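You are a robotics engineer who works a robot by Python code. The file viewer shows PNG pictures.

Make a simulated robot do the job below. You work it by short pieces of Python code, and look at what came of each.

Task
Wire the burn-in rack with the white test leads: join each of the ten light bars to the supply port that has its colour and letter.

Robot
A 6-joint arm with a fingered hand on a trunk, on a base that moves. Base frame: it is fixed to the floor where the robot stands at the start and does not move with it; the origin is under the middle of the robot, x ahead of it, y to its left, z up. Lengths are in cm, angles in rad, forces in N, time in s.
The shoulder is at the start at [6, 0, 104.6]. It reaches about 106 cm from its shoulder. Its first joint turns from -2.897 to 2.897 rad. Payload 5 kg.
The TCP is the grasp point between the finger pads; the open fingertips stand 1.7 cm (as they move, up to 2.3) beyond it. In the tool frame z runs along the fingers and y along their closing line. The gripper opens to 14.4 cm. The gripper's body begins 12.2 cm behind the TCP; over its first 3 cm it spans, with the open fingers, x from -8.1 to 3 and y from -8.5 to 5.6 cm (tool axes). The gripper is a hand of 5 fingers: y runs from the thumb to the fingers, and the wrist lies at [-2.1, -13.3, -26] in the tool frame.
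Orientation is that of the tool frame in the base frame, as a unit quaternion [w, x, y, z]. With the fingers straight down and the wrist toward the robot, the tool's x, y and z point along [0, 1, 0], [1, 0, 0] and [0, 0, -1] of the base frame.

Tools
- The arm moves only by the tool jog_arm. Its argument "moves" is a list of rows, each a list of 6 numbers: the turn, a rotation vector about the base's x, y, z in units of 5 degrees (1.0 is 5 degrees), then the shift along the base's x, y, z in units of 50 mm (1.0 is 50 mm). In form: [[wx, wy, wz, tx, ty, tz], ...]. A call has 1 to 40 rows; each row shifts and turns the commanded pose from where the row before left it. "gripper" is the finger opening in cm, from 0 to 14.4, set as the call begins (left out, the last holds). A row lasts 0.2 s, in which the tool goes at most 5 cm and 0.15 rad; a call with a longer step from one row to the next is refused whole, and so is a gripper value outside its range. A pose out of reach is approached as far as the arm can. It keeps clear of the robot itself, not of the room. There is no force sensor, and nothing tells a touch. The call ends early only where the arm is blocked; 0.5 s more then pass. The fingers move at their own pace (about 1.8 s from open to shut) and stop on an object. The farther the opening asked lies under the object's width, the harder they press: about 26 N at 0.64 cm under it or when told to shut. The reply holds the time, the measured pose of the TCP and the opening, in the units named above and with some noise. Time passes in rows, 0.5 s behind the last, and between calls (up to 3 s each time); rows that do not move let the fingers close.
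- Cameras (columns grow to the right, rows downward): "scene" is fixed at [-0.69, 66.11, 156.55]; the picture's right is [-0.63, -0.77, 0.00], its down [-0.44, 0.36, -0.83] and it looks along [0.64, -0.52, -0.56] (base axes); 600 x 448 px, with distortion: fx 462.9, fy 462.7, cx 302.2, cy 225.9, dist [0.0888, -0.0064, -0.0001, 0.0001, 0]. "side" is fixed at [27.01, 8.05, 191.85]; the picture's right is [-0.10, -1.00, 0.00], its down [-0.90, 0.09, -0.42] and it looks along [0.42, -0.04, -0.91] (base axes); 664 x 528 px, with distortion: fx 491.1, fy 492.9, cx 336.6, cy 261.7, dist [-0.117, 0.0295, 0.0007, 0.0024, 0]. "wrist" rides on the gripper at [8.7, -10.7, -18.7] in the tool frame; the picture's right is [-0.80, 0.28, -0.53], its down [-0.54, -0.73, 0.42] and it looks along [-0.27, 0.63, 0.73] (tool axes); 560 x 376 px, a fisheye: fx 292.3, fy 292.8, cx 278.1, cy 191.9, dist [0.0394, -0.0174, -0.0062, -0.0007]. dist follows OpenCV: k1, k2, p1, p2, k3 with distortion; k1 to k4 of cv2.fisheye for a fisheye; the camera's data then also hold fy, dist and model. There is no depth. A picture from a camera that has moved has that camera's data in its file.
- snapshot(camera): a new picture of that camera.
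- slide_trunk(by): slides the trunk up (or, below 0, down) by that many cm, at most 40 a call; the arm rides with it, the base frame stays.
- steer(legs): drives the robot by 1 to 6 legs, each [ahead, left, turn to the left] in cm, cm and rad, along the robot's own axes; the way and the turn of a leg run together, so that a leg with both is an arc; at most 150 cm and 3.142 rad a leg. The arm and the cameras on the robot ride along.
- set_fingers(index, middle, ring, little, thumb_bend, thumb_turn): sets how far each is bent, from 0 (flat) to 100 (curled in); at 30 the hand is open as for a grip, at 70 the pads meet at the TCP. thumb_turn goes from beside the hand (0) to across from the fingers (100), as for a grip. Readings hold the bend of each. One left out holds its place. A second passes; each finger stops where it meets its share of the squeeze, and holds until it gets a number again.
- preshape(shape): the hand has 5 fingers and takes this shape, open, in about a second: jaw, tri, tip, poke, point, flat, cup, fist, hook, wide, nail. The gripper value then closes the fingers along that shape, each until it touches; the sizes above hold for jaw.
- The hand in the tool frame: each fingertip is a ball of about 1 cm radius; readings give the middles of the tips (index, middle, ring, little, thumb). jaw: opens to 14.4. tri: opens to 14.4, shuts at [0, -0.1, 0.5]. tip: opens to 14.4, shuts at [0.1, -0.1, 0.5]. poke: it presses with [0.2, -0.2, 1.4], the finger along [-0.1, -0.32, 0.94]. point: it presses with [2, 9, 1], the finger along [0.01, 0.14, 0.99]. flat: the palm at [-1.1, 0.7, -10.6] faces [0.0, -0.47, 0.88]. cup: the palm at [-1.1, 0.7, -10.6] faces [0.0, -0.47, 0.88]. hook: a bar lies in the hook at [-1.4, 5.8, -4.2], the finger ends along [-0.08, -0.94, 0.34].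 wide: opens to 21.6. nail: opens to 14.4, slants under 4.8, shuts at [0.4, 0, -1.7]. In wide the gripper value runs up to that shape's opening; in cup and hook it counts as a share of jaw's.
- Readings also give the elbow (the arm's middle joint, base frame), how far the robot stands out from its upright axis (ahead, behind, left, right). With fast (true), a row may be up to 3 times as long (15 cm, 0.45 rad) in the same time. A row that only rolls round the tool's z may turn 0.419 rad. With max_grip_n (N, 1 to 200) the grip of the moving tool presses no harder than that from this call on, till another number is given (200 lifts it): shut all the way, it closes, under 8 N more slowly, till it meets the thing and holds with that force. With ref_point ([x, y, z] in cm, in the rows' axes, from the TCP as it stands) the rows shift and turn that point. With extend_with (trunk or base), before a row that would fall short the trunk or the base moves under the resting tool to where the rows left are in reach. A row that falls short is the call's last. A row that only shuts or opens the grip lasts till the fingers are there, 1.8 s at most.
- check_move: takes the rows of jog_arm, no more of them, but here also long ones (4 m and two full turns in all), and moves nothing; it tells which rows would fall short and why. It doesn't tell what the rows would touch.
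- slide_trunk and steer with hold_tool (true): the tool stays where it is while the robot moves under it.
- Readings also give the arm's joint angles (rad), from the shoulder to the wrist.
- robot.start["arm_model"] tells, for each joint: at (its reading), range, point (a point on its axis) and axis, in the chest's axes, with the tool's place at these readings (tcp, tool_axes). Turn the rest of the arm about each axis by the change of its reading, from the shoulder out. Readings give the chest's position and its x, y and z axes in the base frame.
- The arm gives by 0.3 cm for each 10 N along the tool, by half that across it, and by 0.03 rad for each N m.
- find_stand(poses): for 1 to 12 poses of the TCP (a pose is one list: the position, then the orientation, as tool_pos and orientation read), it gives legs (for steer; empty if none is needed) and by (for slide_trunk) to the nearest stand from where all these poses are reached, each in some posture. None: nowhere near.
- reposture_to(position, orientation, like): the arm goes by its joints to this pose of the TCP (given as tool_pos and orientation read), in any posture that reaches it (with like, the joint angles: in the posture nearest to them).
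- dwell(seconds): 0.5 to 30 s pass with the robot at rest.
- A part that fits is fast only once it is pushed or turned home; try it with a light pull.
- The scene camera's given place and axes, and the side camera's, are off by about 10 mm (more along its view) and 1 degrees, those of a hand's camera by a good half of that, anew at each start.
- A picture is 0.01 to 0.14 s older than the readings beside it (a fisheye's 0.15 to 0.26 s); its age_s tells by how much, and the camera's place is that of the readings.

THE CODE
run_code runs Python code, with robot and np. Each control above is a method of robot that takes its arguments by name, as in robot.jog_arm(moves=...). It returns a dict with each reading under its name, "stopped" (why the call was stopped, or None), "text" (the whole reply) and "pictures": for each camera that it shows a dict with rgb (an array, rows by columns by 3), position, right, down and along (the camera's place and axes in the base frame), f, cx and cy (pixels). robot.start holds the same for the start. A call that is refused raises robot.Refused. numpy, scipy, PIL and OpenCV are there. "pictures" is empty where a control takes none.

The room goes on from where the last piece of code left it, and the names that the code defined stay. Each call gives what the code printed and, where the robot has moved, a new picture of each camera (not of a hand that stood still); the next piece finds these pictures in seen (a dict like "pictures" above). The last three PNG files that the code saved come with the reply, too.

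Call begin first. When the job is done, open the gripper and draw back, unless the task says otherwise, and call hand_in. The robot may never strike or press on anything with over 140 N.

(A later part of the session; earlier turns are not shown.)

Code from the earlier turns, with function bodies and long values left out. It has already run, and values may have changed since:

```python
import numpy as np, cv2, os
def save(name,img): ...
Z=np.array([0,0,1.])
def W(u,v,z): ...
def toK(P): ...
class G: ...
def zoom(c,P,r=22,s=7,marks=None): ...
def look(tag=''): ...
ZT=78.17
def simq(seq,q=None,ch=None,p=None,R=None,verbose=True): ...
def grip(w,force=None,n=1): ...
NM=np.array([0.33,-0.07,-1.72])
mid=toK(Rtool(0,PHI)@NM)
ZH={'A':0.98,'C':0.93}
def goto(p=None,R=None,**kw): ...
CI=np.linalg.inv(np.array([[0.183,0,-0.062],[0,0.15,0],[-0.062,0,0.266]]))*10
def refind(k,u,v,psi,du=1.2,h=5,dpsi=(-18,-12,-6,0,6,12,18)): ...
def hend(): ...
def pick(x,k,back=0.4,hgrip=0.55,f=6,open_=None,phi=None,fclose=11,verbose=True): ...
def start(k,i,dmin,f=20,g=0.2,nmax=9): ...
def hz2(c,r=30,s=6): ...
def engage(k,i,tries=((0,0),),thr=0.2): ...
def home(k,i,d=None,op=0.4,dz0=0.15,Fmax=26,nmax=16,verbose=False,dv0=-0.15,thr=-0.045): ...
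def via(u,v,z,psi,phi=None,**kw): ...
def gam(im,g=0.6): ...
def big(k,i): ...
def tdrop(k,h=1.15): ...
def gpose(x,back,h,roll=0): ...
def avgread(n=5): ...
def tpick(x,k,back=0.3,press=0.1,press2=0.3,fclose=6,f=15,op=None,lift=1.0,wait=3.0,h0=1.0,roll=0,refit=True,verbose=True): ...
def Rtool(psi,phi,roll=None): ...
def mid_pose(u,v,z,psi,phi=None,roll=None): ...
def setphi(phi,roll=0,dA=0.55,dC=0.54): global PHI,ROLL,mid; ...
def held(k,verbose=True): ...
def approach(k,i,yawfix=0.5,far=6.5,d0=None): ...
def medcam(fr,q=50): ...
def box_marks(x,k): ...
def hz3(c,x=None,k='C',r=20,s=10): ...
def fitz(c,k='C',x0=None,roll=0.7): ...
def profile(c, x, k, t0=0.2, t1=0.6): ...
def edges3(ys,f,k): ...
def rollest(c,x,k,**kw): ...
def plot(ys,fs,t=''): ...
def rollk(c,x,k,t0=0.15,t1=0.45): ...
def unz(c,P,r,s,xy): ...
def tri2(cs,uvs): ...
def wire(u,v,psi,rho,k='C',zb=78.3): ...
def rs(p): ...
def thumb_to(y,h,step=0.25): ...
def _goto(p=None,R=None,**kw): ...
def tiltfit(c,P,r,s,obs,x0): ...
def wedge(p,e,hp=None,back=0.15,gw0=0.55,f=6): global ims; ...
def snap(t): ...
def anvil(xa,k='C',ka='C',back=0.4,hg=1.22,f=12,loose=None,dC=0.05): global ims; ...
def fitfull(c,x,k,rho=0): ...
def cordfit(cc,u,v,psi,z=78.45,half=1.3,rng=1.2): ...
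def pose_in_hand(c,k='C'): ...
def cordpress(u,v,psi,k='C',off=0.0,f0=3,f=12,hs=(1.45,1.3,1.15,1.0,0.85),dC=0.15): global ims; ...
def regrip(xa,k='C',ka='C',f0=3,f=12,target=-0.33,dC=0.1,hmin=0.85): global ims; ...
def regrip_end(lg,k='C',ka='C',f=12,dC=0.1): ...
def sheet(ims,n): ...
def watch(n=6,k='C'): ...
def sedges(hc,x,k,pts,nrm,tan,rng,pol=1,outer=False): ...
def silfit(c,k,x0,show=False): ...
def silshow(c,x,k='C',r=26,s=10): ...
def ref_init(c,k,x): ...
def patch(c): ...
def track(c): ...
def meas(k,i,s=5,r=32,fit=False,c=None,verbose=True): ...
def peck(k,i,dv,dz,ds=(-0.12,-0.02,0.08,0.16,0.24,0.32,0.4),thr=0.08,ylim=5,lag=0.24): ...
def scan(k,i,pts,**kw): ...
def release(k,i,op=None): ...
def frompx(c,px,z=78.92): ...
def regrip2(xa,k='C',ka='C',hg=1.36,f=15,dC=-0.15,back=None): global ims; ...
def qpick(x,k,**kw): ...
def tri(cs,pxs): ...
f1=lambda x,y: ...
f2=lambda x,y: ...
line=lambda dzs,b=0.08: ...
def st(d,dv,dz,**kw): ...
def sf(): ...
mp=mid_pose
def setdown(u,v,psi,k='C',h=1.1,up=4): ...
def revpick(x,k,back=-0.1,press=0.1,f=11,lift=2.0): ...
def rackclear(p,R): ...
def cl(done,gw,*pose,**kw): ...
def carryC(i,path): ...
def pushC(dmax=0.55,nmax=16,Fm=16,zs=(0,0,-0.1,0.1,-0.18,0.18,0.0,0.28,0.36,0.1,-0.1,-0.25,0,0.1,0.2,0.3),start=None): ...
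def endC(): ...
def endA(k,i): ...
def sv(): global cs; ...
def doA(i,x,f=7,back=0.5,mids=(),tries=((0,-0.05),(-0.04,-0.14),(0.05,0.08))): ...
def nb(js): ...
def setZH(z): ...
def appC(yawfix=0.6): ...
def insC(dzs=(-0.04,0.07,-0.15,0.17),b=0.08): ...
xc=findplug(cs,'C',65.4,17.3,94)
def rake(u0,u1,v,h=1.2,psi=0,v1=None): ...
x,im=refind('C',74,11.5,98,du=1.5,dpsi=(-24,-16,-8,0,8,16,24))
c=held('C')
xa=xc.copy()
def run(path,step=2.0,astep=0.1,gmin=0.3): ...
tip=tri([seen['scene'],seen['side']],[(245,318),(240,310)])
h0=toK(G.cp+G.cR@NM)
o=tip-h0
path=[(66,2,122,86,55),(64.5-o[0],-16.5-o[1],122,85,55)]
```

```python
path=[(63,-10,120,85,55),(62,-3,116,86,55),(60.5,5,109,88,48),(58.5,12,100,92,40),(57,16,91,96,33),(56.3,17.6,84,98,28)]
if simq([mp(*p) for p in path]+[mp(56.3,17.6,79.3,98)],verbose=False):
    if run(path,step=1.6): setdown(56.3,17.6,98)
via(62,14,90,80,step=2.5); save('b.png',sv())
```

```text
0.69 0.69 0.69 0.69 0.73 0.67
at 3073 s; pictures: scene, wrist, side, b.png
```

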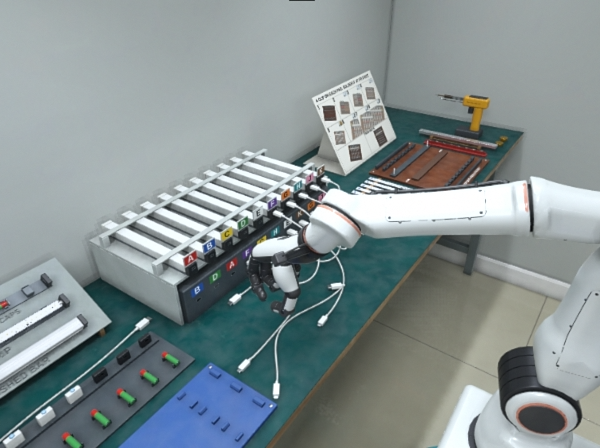

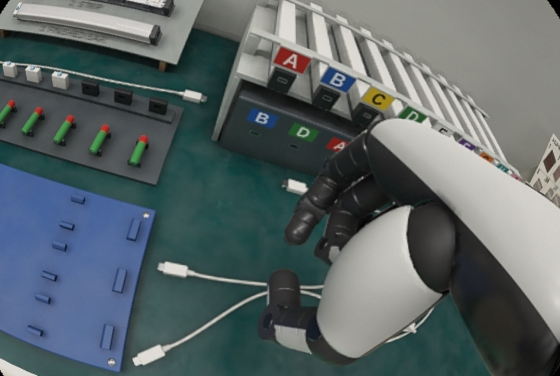

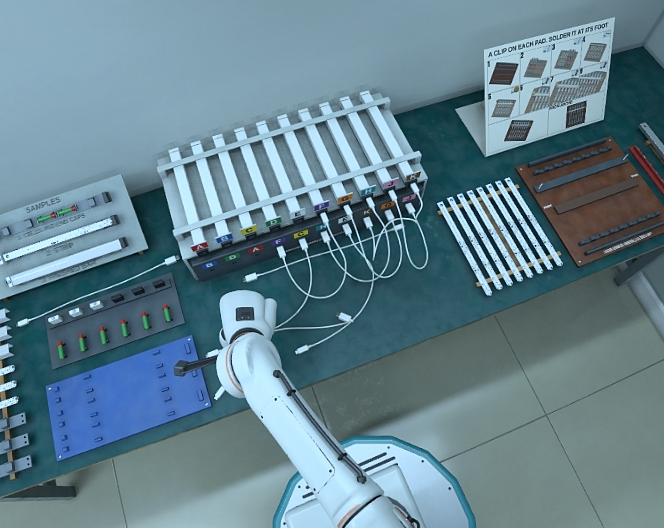

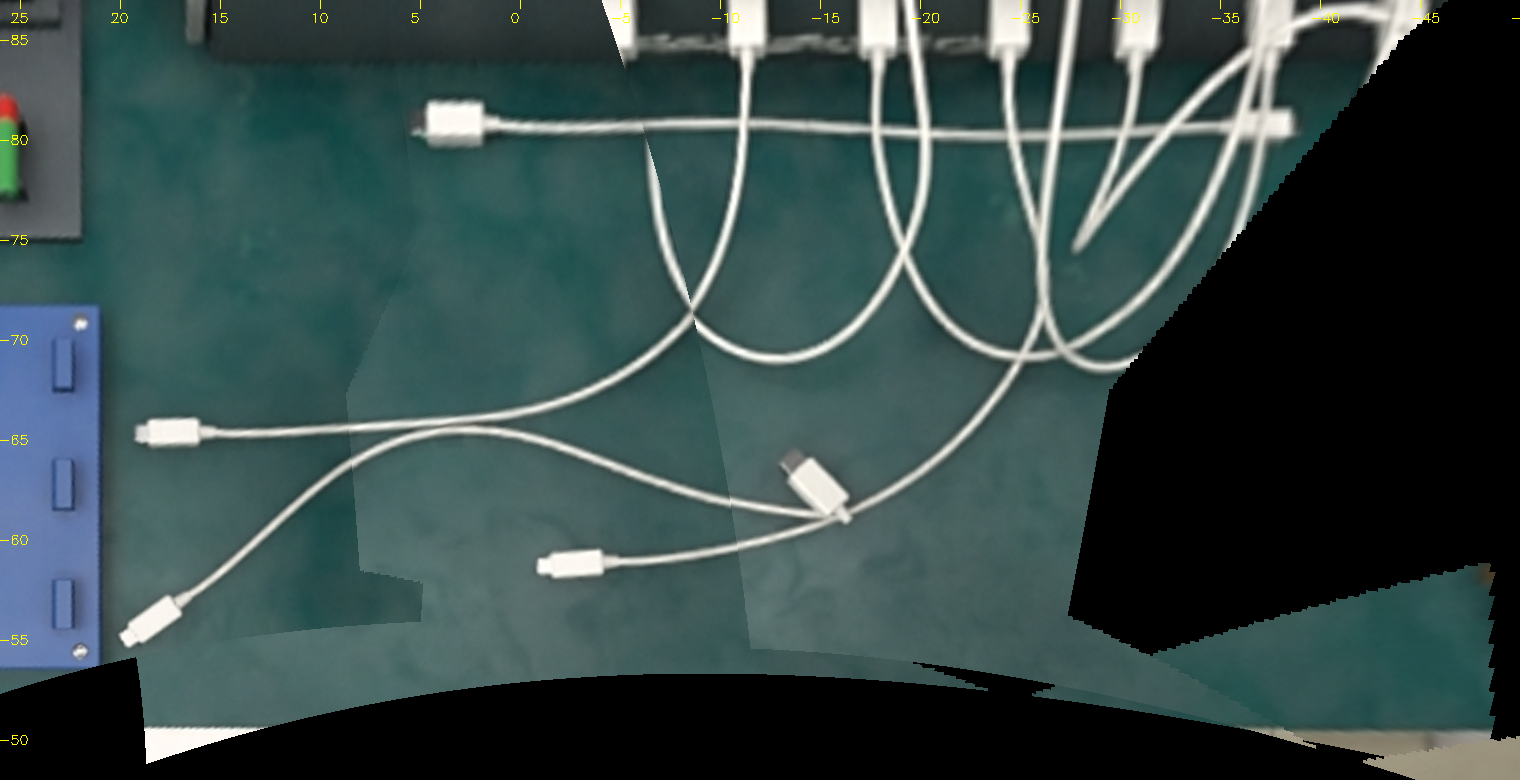

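```python
via(64,-5,88,60,step=2.5)
x,im=refind('A',62.8,-14.8,42,du=1.0); print(rollk(G.fc,x,'A'))
save('a.png',sheet([im,gam(zoom(G.fc,W(*x[:3]),30,10),0.8)],2))
```

```text
plug A [ 62.62 -14.92  78.67  44.42  -0.02  -0.01] 29 0.15
(np.float64(36.652154388811084), np.float64(0.9227378573236822), np.float64(0.9459678570720913), np.float64(8.23712150539417))
at 3078 s; pictures: scene, wrist, side, a.png
```

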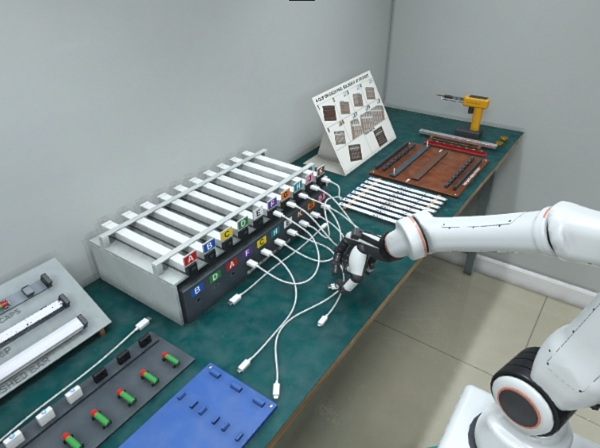

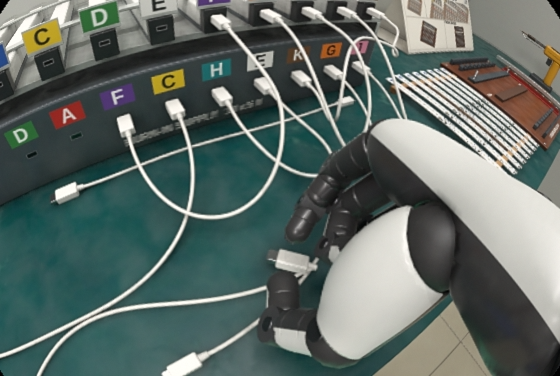

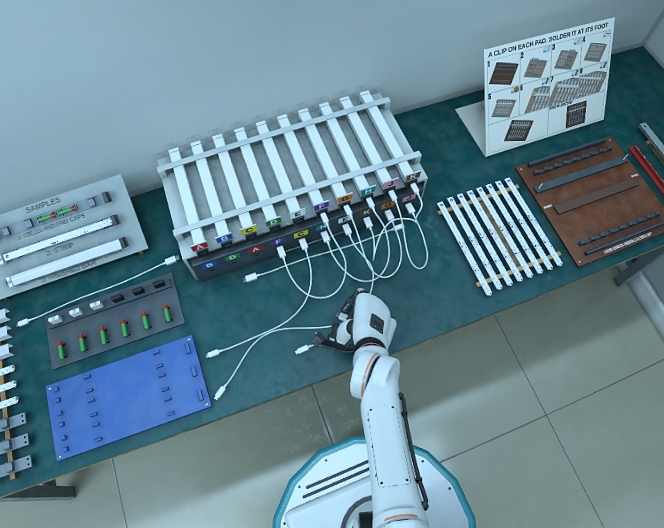

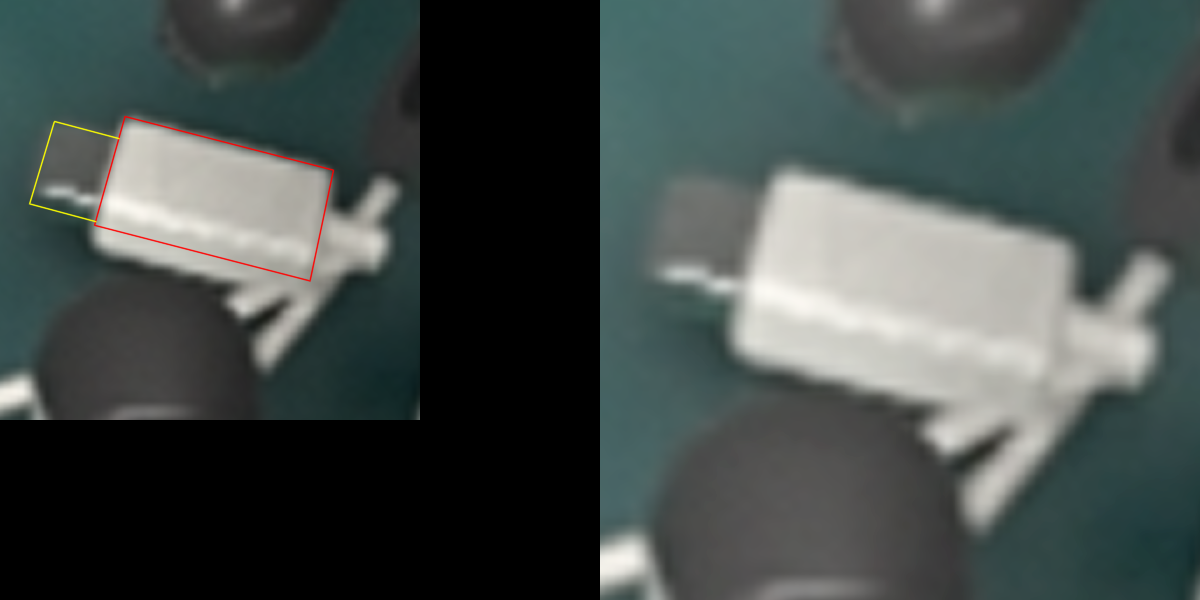

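```python
def lpinch(x,k,h=1.4,back=0.0,f=4):
    wd={'A':1.6,'C':1.25}[k]; via(x[0],x[1],ZT+4.3,x[3],grip=wd+0.6,force=20); goto(*gpose(x,back,h+0.7),step=1.2); goto(*gpose(x,back,h),step=0.4); grip(0,f,5); print('pinch',G.last['grip_width'])
def lmove(path,h=1.4):
    for u,v,psi in path: via(u,v,ZT+h,psi,step=0.6,astep=0.06); print(G.last['grip_width'],end=' ')
def lopen(k): grip({'A':1.6,'C':1.25}[k]+0.9,20,2); goto(G.cp+2.5*Z,step=1.3)
print(simq([mp(62.6,-14.9,79.6,44),mp(64.8,-13.8,79.6,25),mp(65.8,-15.5,79.6,-20),mp(65.3,-18.5,79.6,-60)]))
lpinch(x,'A',h=1.5,back=-0.1); ims=[hz2(look())]
lmove([(64.8,-13.8,25),(65.8,-15.5,-20),(65.6,-18,-55)],h=1.42); ims.append(hz2(look())); lopen('A')
x,im=refind('A',65.6,-18,-55,du=1.2); print(rollk(G.fc,x,'A'))
save('a.png',sheet(ims+[im,gam(zoom(G.fc,W(*x[:3]),30,7),0.8)],4))
```

```text
[ 63.02  -14.592  77.926] [ 0.367 -0.252  0.     2.448  0.365  0.201  0.195] E 0.00 marg 0.12 q6min 0.20 wrist [ 43.667 -14.792  99.897]
[ 65.297 -13.645  77.926] [ 0.117 -0.202  0.     2.404 -1.142  0.457  1.953] E 0.00 marg 0.12 q6min 0.19 wrist [46.933 -7.534 99.897]
[ 66.261 -15.742  77.926] [-0.119  0.098  0.     2.087 -1.276  1.309  2.354] E 0.00 marg 0.18 q6min 0.58 wrist [57.597  1.565 99.897]
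[ 65.497 -18.982  77.926] [-0.056  0.406  0.     1.674 -1.248  1.897  2.43 ] E 0.00 marg 0.53 q6min 1.40 wrist [69.985 -0.155 99.897]
True
pinch 0.88
0.84 0.83 0.76 plug A [ 65.62 -17.61  78.67 -51.8    0.03   0.25] 38 0.29
(np.float64(0.21746422105071872), np.float64(1.5311416968361158), np.float64(0.39282400484097846), np.float64(1.7336569973606106))
at 3093 s; pictures: scene, wrist, side, a.png
```

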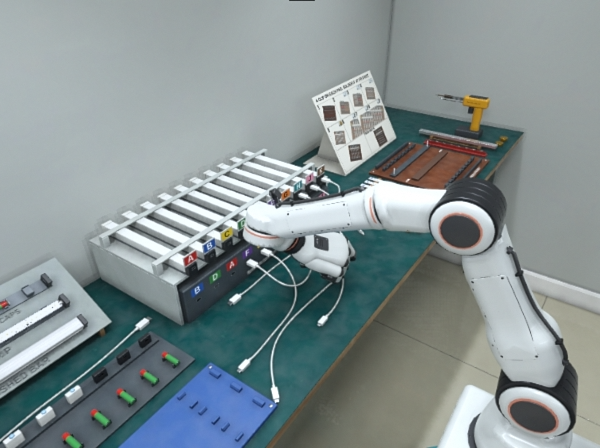

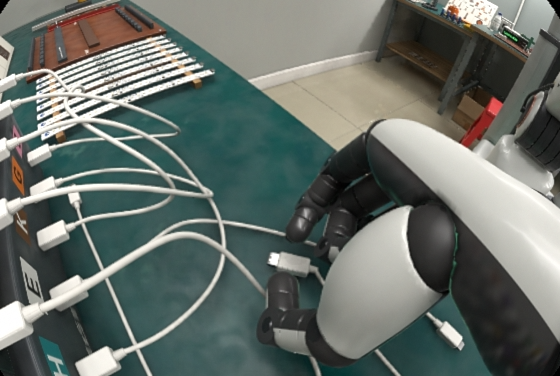

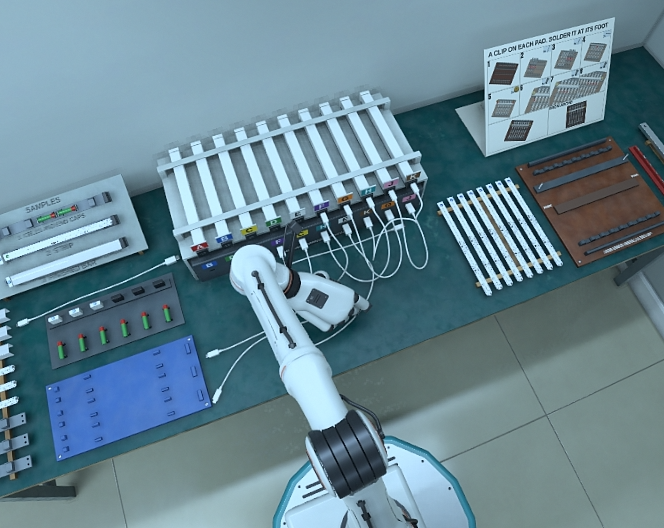

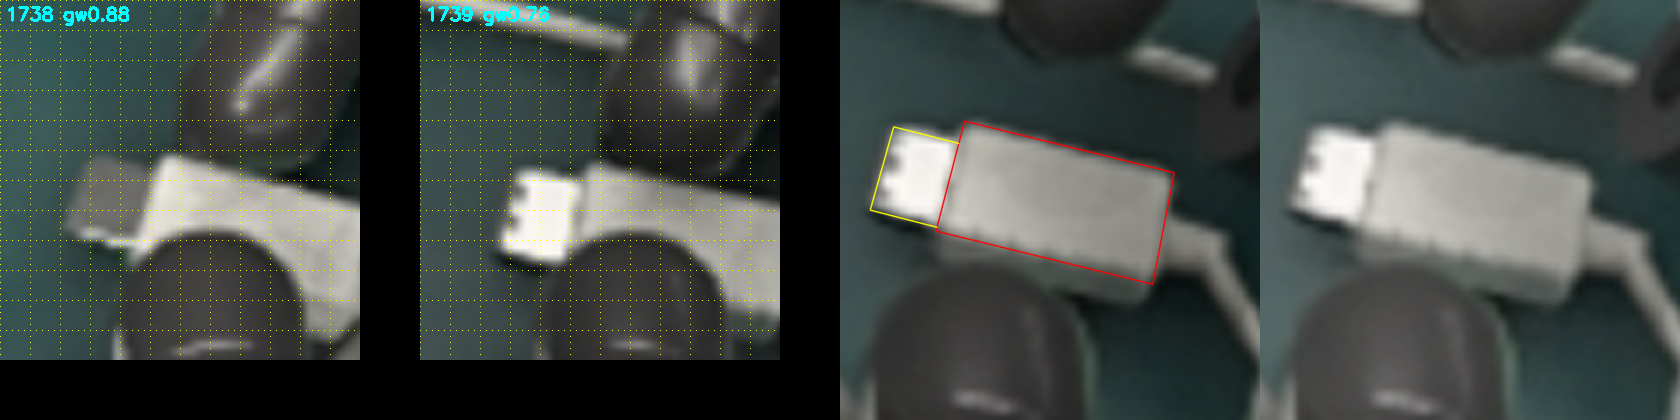

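```python
ims=pick(x,'A',back=0.45,f=8,verbose=False)[2:]; print(G.last['grip_width'],G.xi.round(2))
ok=run([(64.5,-12,82.5,-50),(65,-5,84,-42),(69.5,0,83.5,-25),(74,1.2,82,-10)],step=1.5,gmin=0.5)
c=held('A'); ims.append(hz2(c)); save('a.png',sheet(ims,2))
```

```text
refit [ 0.03 -0.06 -0.01 -0.08 -0.03  0.46] 36 0.31
Traceback (most recent call last):
  File "code328", line 1, in <module>
    ims=pick(x,'A',back=0.45,f=8,verbose=False)[2:]; print(G.last['grip_width'],G.xi.round(2))
        ~~~~^^^^^^^^^^^^^^^^^^^^^^^^^^^^^^^^^^^
  File "code112", line 19, in pick
    if c['gw']<GW[k][0]-0.25 or n<12: save('a.png',sheet(ims,3)); raise RuntimeError('not held')
                                                                  ^^^^^^^^^^^^^^^^^^^^^^^^^^^^^^
RuntimeError: not held
at 3103 s; pictures: scene, wrist, side, a.png
```

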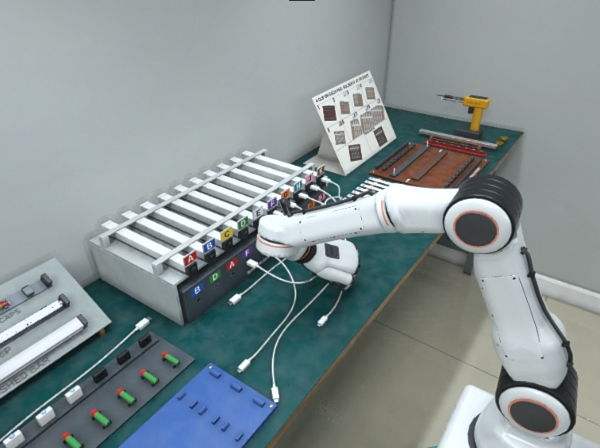

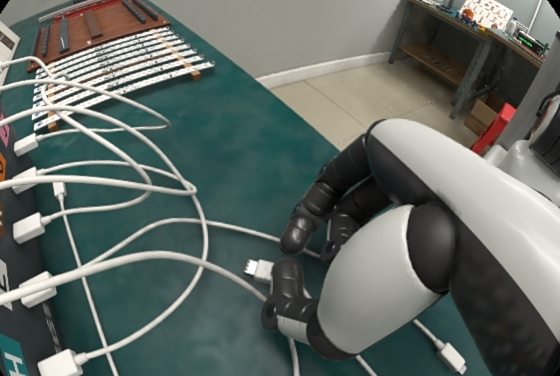

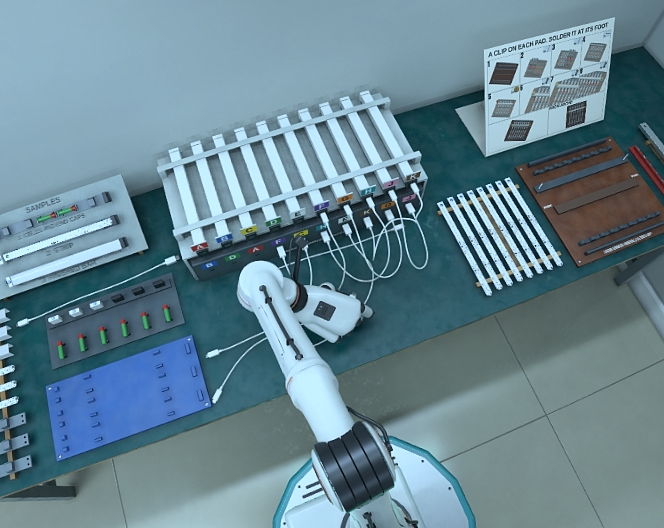

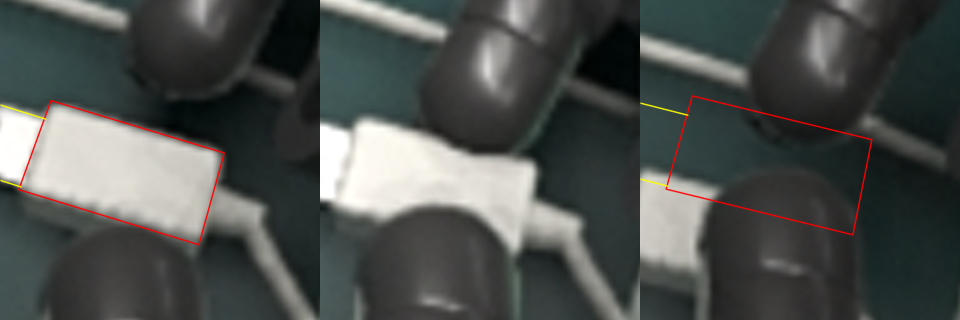

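```python
grip(2.6,20,2)
x,im=refind('A',65.8,-17.8,-52,du=1.0); ims=[im]
lpinch(x,'A',h=1.4,back=0.0); lmove([(65,-14,-70),(64.6,-10.5,-85)],h=1.38); lopen('A')
x,im=refind('A',64.6,-10.5,-85,du=1.2); print(rollk(G.fc,x,'A')); ims.append(im)
save('a.png',sheet(ims,2))
```

```text
plug A [ 66.25 -17.84  78.67 -49.24  -0.02   0.16] 37 0.19
pinch 0.73
0.74 0.71 plug A [ 64.41 -11.1   78.67 -72.8    0.03   0.31] 43 0.29
(np.float64(-7.172823470366559), np.float64(1.578036271439362), np.float64(0.2938750213108756), np.float64(2.7133912663313944))
at 3117 s; pictures: scene, wrist, side, a.png
```

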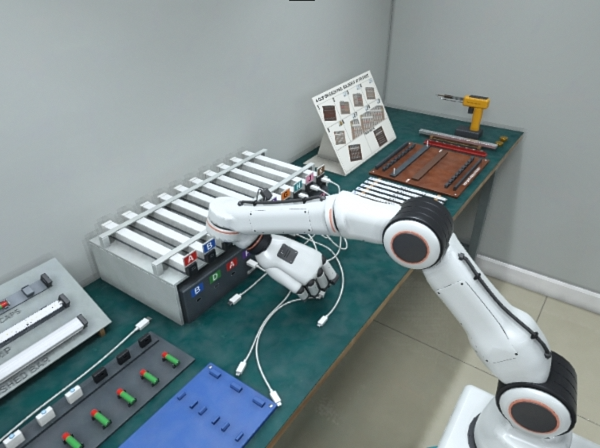

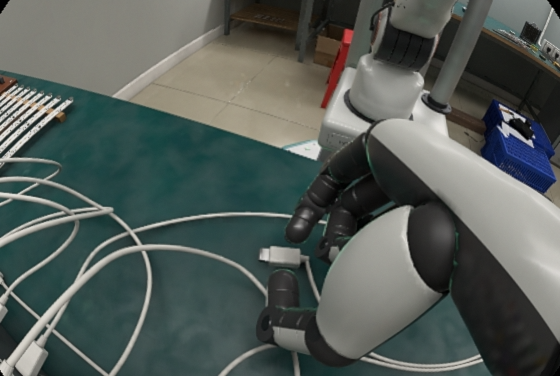

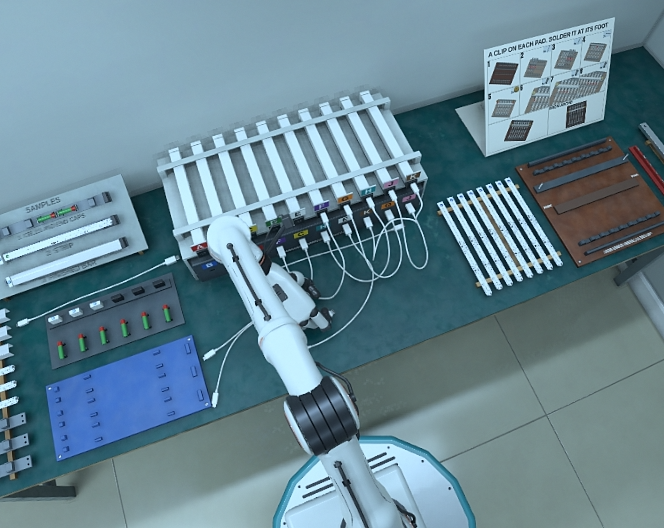

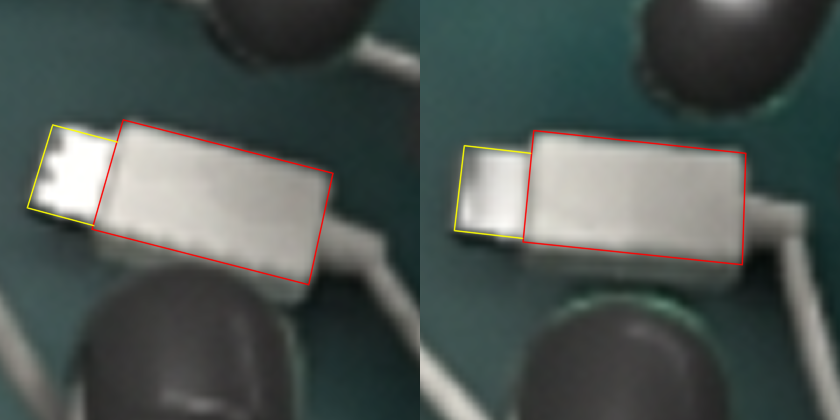

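```python
ims=pick(x,'A',back=0.45,f=10)[1:]
ok=run([(65,-11,87,-68),(70,-6,90,-50),(74.5,-0.5,88,-32),(76.5,1,82.5,-25)],step=1.6,gmin=0.5)
c=held('A'); ims.append(hz2(c)); save('a.png',sheet(ims,3))
```

```text
refit [ 0.09  0.11 -0.    0.6  -0.01  0.28] 34 0.17
 down gw 1.91 h 0.94 inhand [-0.05 -0.   -0.09] 44 [ 0.43  1.99 -1.65  0.31 -2.01 -1.8 ]
 shut gw 1.29 h 0.87 inhand [0.04 0.02 0.98] 28 [ 0.55  1.53 -1.7   0.36 -1.71 -1.95]
 wait gw 1.22 h 0.89 inhand [0.05 0.06 1.16] 29 [ 0.54  1.47 -1.62  0.36 -1.71 -1.95]
 up.2 gw 1.17 h 0.91 inhand [0.04 0.08 0.98] 31 [ 0.45  1.49 -1.63  0.36 -1.71 -1.95]
 up.4 gw 1.16 h 1.19 inhand [0.03 0.1  1.83] 29 [ 0.45  1.49 -1.63  0.27 -1.65 -1.86]
 up1.2 gw 1.15 h 1.76 inhand [0.03 0.11 2.44] 28 [ 0.45  1.49 -1.63  0.36 -1.88 -1.8 ]
 lift gw 1.15 h 3.41 inhand [0.07 0.13 0.96] 28 [ 0.45  1.49 -1.63  0.36 -1.88 -1.8 ]
1.17 1.17 1.17 1.17   held gw 1.17 rel [0.59 0.04] yaw 0.8 30
at 3132 s; pictures: scene, wrist, side, a.png
```

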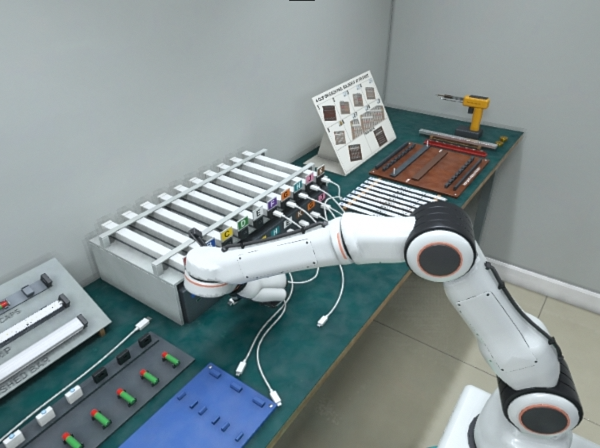

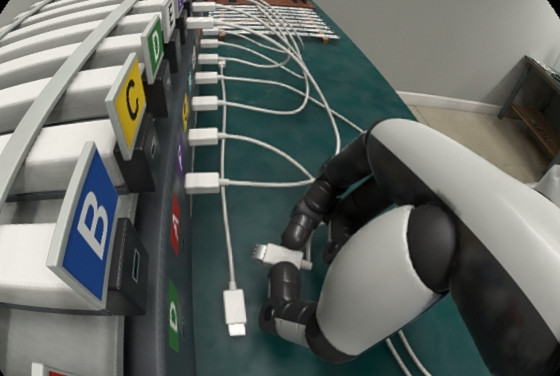

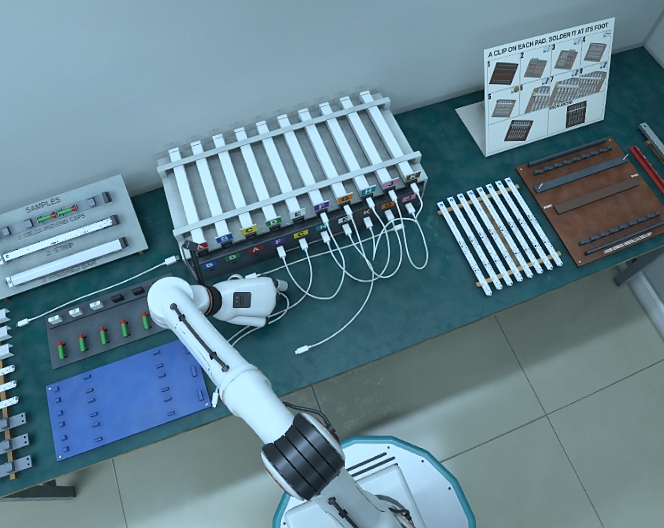

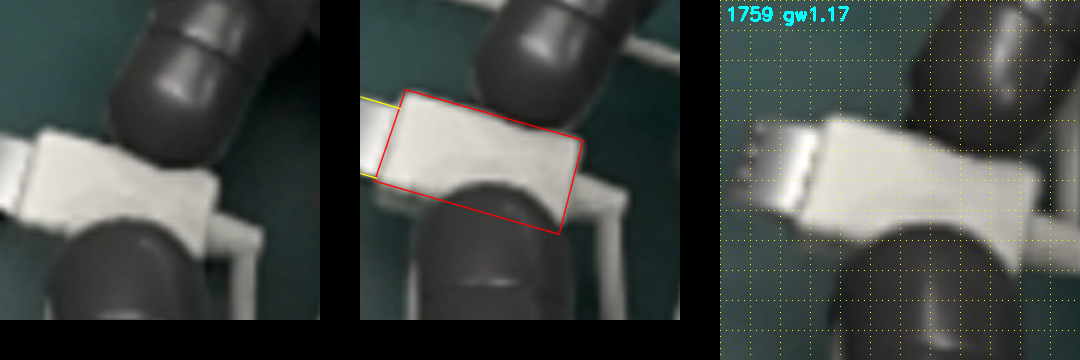

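```python
def appA(i,tries=((0,-0.05),(-0.04,-0.14),(0.05,0.08)),far=4.2):
    c=held('A'); G.cur=('A',i); G.ref=None
    approach('A',i,far=far); ims=big('A',i)[:1]; ok=False
    if G.m['x'][1]-mid[1]<0.16 and abs(G.m['x'][3])<5 and G.last['grip_width']>0.93:
        G.log=[]; G.verb=False; ok,b=engage('A',i,tries); ims+=[gam(a) for a in b]
        if ok: d,b=start('A',i,0.45); ims+=[gam(a) for a in b]; ok=d>0.39
    save('a.png',sheet(ims,4)); return ok
via(76.6,-0.1,83.7,-1,step=1.2)
ok=appA(2); print(ok)
```

```text
held gw 1.05 rel [0.6  0.03] yaw 1.7 33
inhand [ 0.6   0.06 -0.55  2.72  0.02  0.2 ] 29 0.33 gw 1.01
vo 138 off [-0.2   0.    0.03] [ 0.03  0.11 -0.05]
 cmd [-0.5 -0.   0. ] give [ 0.08  0.04 -0.01] 138 | gw 1.01 [0.6  0.07 2.24] 0.28 | tip [-0.62  0.02  0.01]
try 0 -0.05
 cmd [-0.4  -0.   -0.05] give [-0.02  0.04 -0.03] 137 | gw 1.01 [0.6  0.07 1.96] 0.27 | tip [-0.46  0.02 -0.08]
 cmd [-0.3  -0.   -0.05] give [-0.08  0.02 -0.01] 138 | gw 1.01 [0.61 0.07 1.86] 0.27 | tip [-0.37 -0.02 -0.03]
 cmd [-0.05  0.   -0.05] give [0.06 0.04 0.06] 121 | gw 1.01 [0.6  0.08 1.8 ] 0.3 | tip [0.06 0.01 0.02]
 cmd [ 0.07 -0.   -0.05] give [-0.06  0.03  0.04] 117 | gw 1.02 [0.64 0.09 0.14] 0.17 | tip [ 0.11 -0.05  0.01]
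 cmd [ 0.16  0.   -0.05] give [-0.02  0.06 -0.02] 118 | gw 1.02 [ 0.79  0.07 -0.71] 0.15 | tip [ 0.38 -0.07 -0.06]
depths [0.46]
True
at 3147 s; pictures: scene, wrist, side, a.png
```

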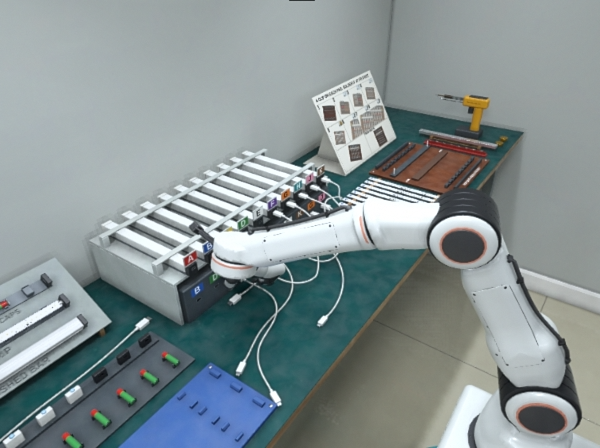

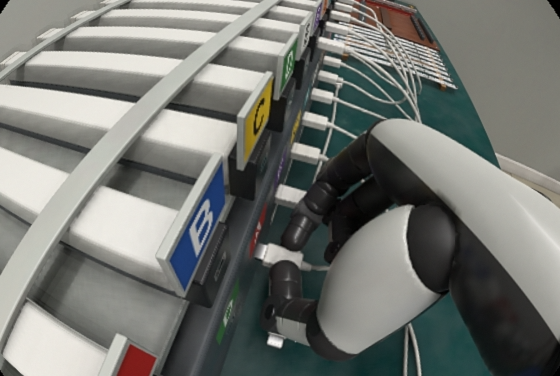

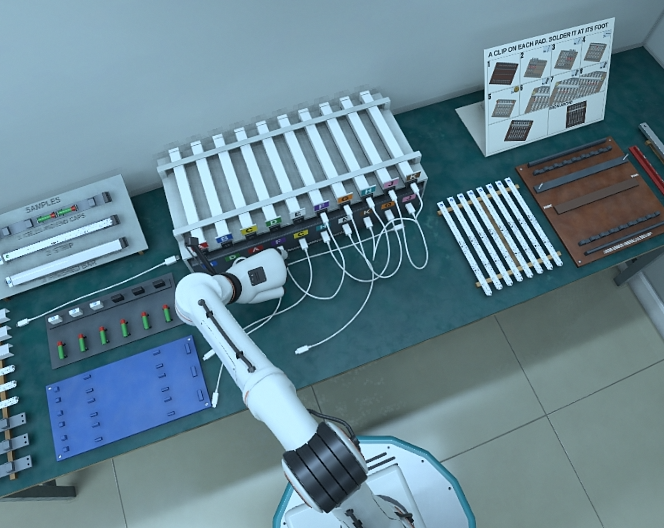

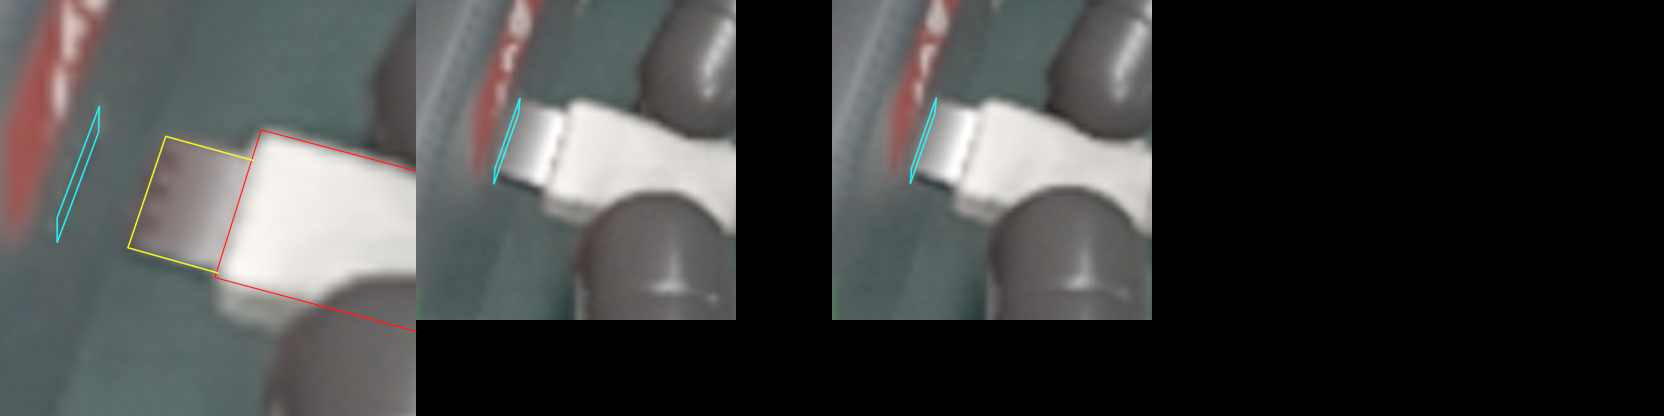

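```python
c=look(); x0=G.xi.copy(); x0[0]=mid[0]+0.58; ref_init(c,'A',x0); G.x0=x0.copy(); ims=[]
im=meas('A',2,fit=True); ims.append(gam(im)); print(toK(G.cp-G.p0))
G.log=[]; G.verb=True; d,b=start('A',2,0.47,nmax=10); ims+=[gam(a) for a in b]+big('A',2)
save('a.png',sheet(ims,4))
```

```text
cmd [ 0.34 -0.01 -0.11] give [-0.12  0.09  0.06] 107 | gw 0.96 [ 0.58  0.06 -1.68] 0.04 | tip [ 0.25 -0.11 -0.09]
[ 0.337 -0.014 -0.112]
 cmd [ 0.42 -0.03 -0.13] give [-0.19  0.13  0.11] 67 | gw 0.97 [ 0.57  0.06 -0.76] 0.11 | tip [ 0.25 -0.04 -0.05]
 cmd [ 0.46  0.01 -0.02] give [-0.15  0.   -0.07] 103 | gw 0.97 [ 0.56  0.06 -0.32] 0.16 | tip [ 0.32 -0.12 -0.12]
 cmd [ 0.5  -0.04 -0.15] give [-0.12  0.04 -0.03] 103 | gw 0.97 [ 0.54  0.06 -1.54] 0.31 | tip [ 0.37 -0.18 -0.21]
 cmd [ 0.58 -0.07 -0.19] give [-0.19  0.09 -0.01] 105 | gw 0.96 [ 0.54  0.07 -1.9 ] 0.36 | tip [ 0.38 -0.18 -0.23]
 cmd [ 0.61 -0.08 -0.11] give [-0.2   0.05 -0.11] 98 | gw 0.96 [ 0.54  0.07 -2.01] 0.4 | tip [ 0.4  -0.21 -0.25]
 cmd [ 0.67 -0.1  -0.32] give [-0.25  0.05  0.1 ] 86 | gw 1.01 [ 0.54  0.07 -1.87] 0.4 | tip [ 0.4  -0.23 -0.25]
 cmd [ 0.69 -0.03 -0.2 ] give [-0.28  0.01 -0.01] 104 | gw 1.02 [ 0.54  0.07 -1.82] 0.37 | tip [ 0.39 -0.2  -0.24]
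 cmd [ 0.7  -0.17 -0.21] give [-0.3   0.16  0.  ] 107 | gw 1.01 [ 0.54  0.07 -1.77] 0.36 | tip [ 0.39 -0.19 -0.24]
 cmd [ 0.7  -0.09 -0.25] give [-0.29  0.03  0.07] 104 | gw 1.02 [ 0.55  0.08 -0.6 ] 0.37 | tip [ 0.41 -0.18 -0.21]
 cmd [ 0.71 -0.08 -0.14] give [-0.26  0.07  0.05] 108 | gw 1.01 [ 0.5   0.07 -0.03] 0.33 | tip [ 0.41 -0.13 -0.12]
depths [0.25, 0.32, 0.37, 0.38, 0.4, 0.4, 0.39, 0.39, 0.41, 0.41]
at 3153 s; pictures: scene, wrist, side, a.png
```

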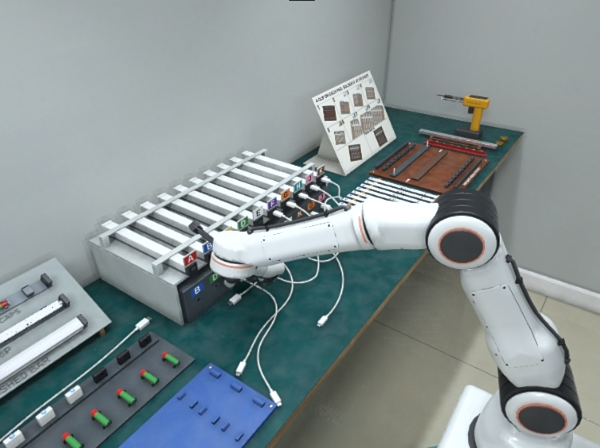

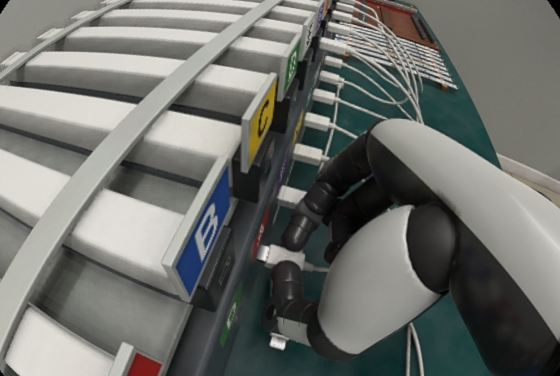

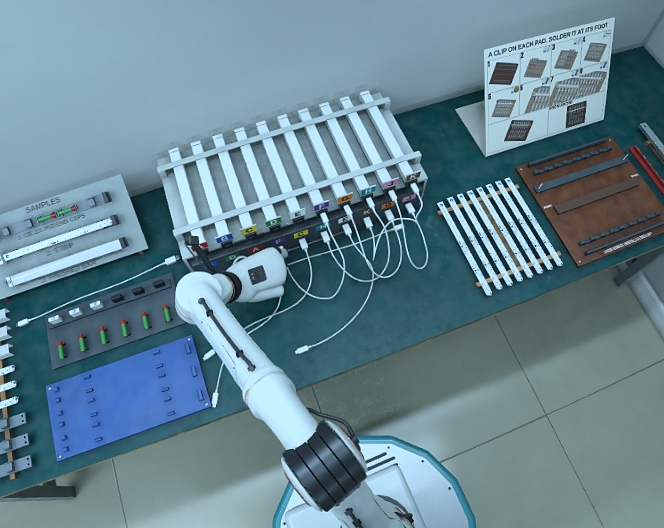

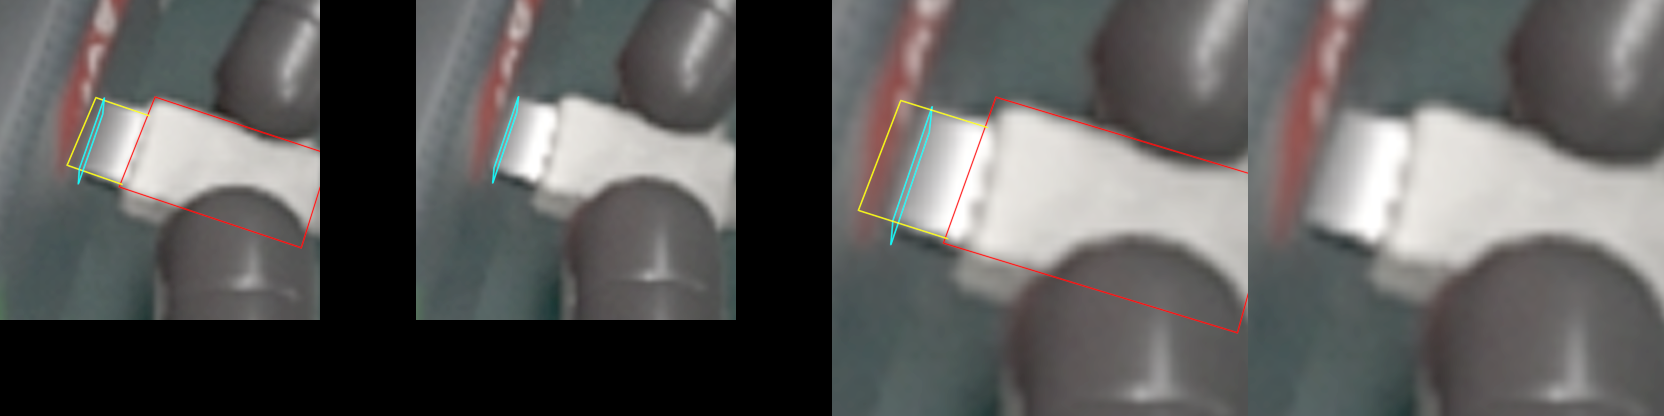

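```python
ims=[]
for d,dv,dz in [(0.68,-0.03,-0.02),(0.70,-0.02,0.08),(0.74,-0.02,0.16),(0.80,-0.02,0.22)]:
    ims.append(st(d,dv,dz))
    if abs(G.m['x'][3])>7 or (-CI@G.m['give'])[0]>22: break
save('a.png',sheet(ims,4))
```

```text
(0.68 -0.03 -0.02) depth 0.47 tip(-0.10 -0.11) yaw h0.0 w-1.4 pos(0.50 0.07) F [11. -2.  5.] 1.01
(0.70 -0.02 0.08) depth 0.45 tip(-0.10 -0.09) yaw h-1.4 w-2.8 pos(0.50 0.08) F [14. -4.  8.] 1.01
(0.74 -0.02 0.16) depth 0.49 tip(-0.05 0.00) yaw h0.5 w-0.9 pos(0.49 0.06) F [13. -4.  8.] 1.0
(0.80 -0.02 0.22) depth 0.47 tip(0.02 0.09) yaw h0.7 w-0.7 pos(0.44 0.14) F [15. -3.  7.] 1.0
at 3155 s; pictures: scene, wrist, side, a.png
```

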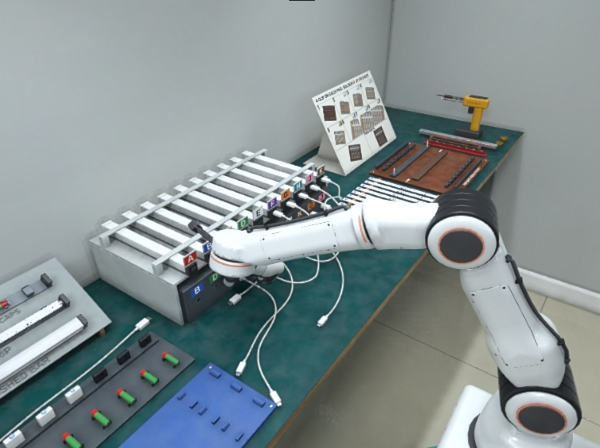

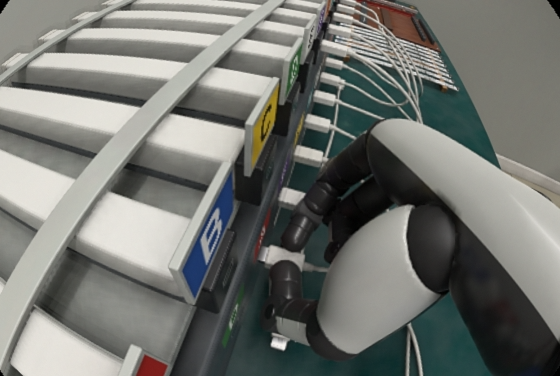

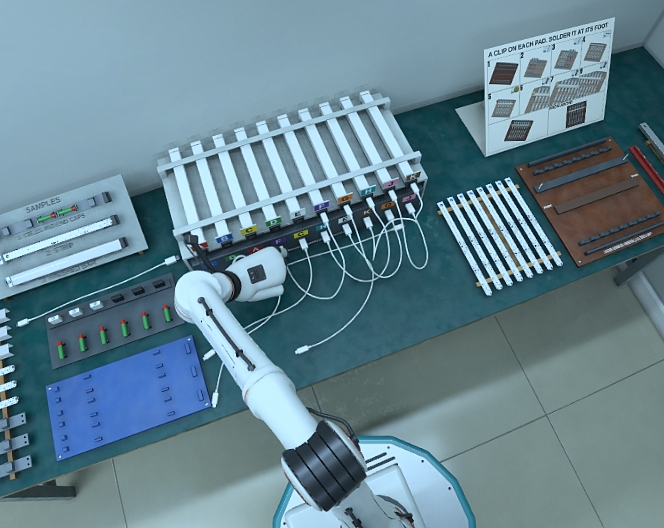

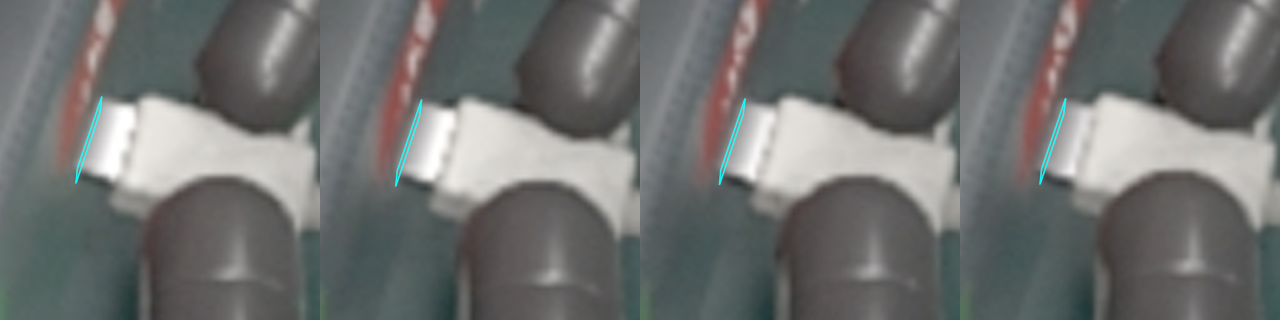

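```python
st(0.6,0.0,0.05); ims=[release('A',2)]
ims+=home('A',2); ims=[cv2.resize(a,(320,320)) for a in ims]; ims+=nb((3,4))
save('a.png',sheet(ims,5))
```

```text
(0.60 0.00 0.05) depth 0.54 tip(0.05 0.14) yaw h0.5 w-0.9 pos(0.43 0.15) F [-5. -3. -6.] 0.97
released A 2 [-0.49  0.02 -0.02 -0.59  0.88  1.46] 46 0.25 loc 46
 gw 0.29 mid [-4.45 -0.16  0.14] off [-0.14  0.13 -0.05] F [0. 0. 0.] plug [-0.47  0.02 -1.09  0.86] 45
home [(12, -0.48, -1), (8, -0.48, -1), (19, -0.47, -1), (24, -0.44, -3), (25, -0.45, -1), (25, -0.44, 0), (17, -0.26, 0), (18, -0.03, -1), (21, -0.03, -1)]
 gw 0.97 mid [-4.9  -0.24  2.72] off [-0.13  0.05 -0.03] F [0. 0. 0.] plug [-0.01 -0.03  0.45  0.64] 48
HOMED A 2 [-0.01 -0.03  0.45  0.64]
3 [-0.05 -0.02 -0.    0.3   0.61  0.56] 47 0.12
4 [-0.03 -0.07  0.    1.06  0.4   0.78] 47 0.12
at 3174 s; pictures: scene, wrist, side, a.png
```

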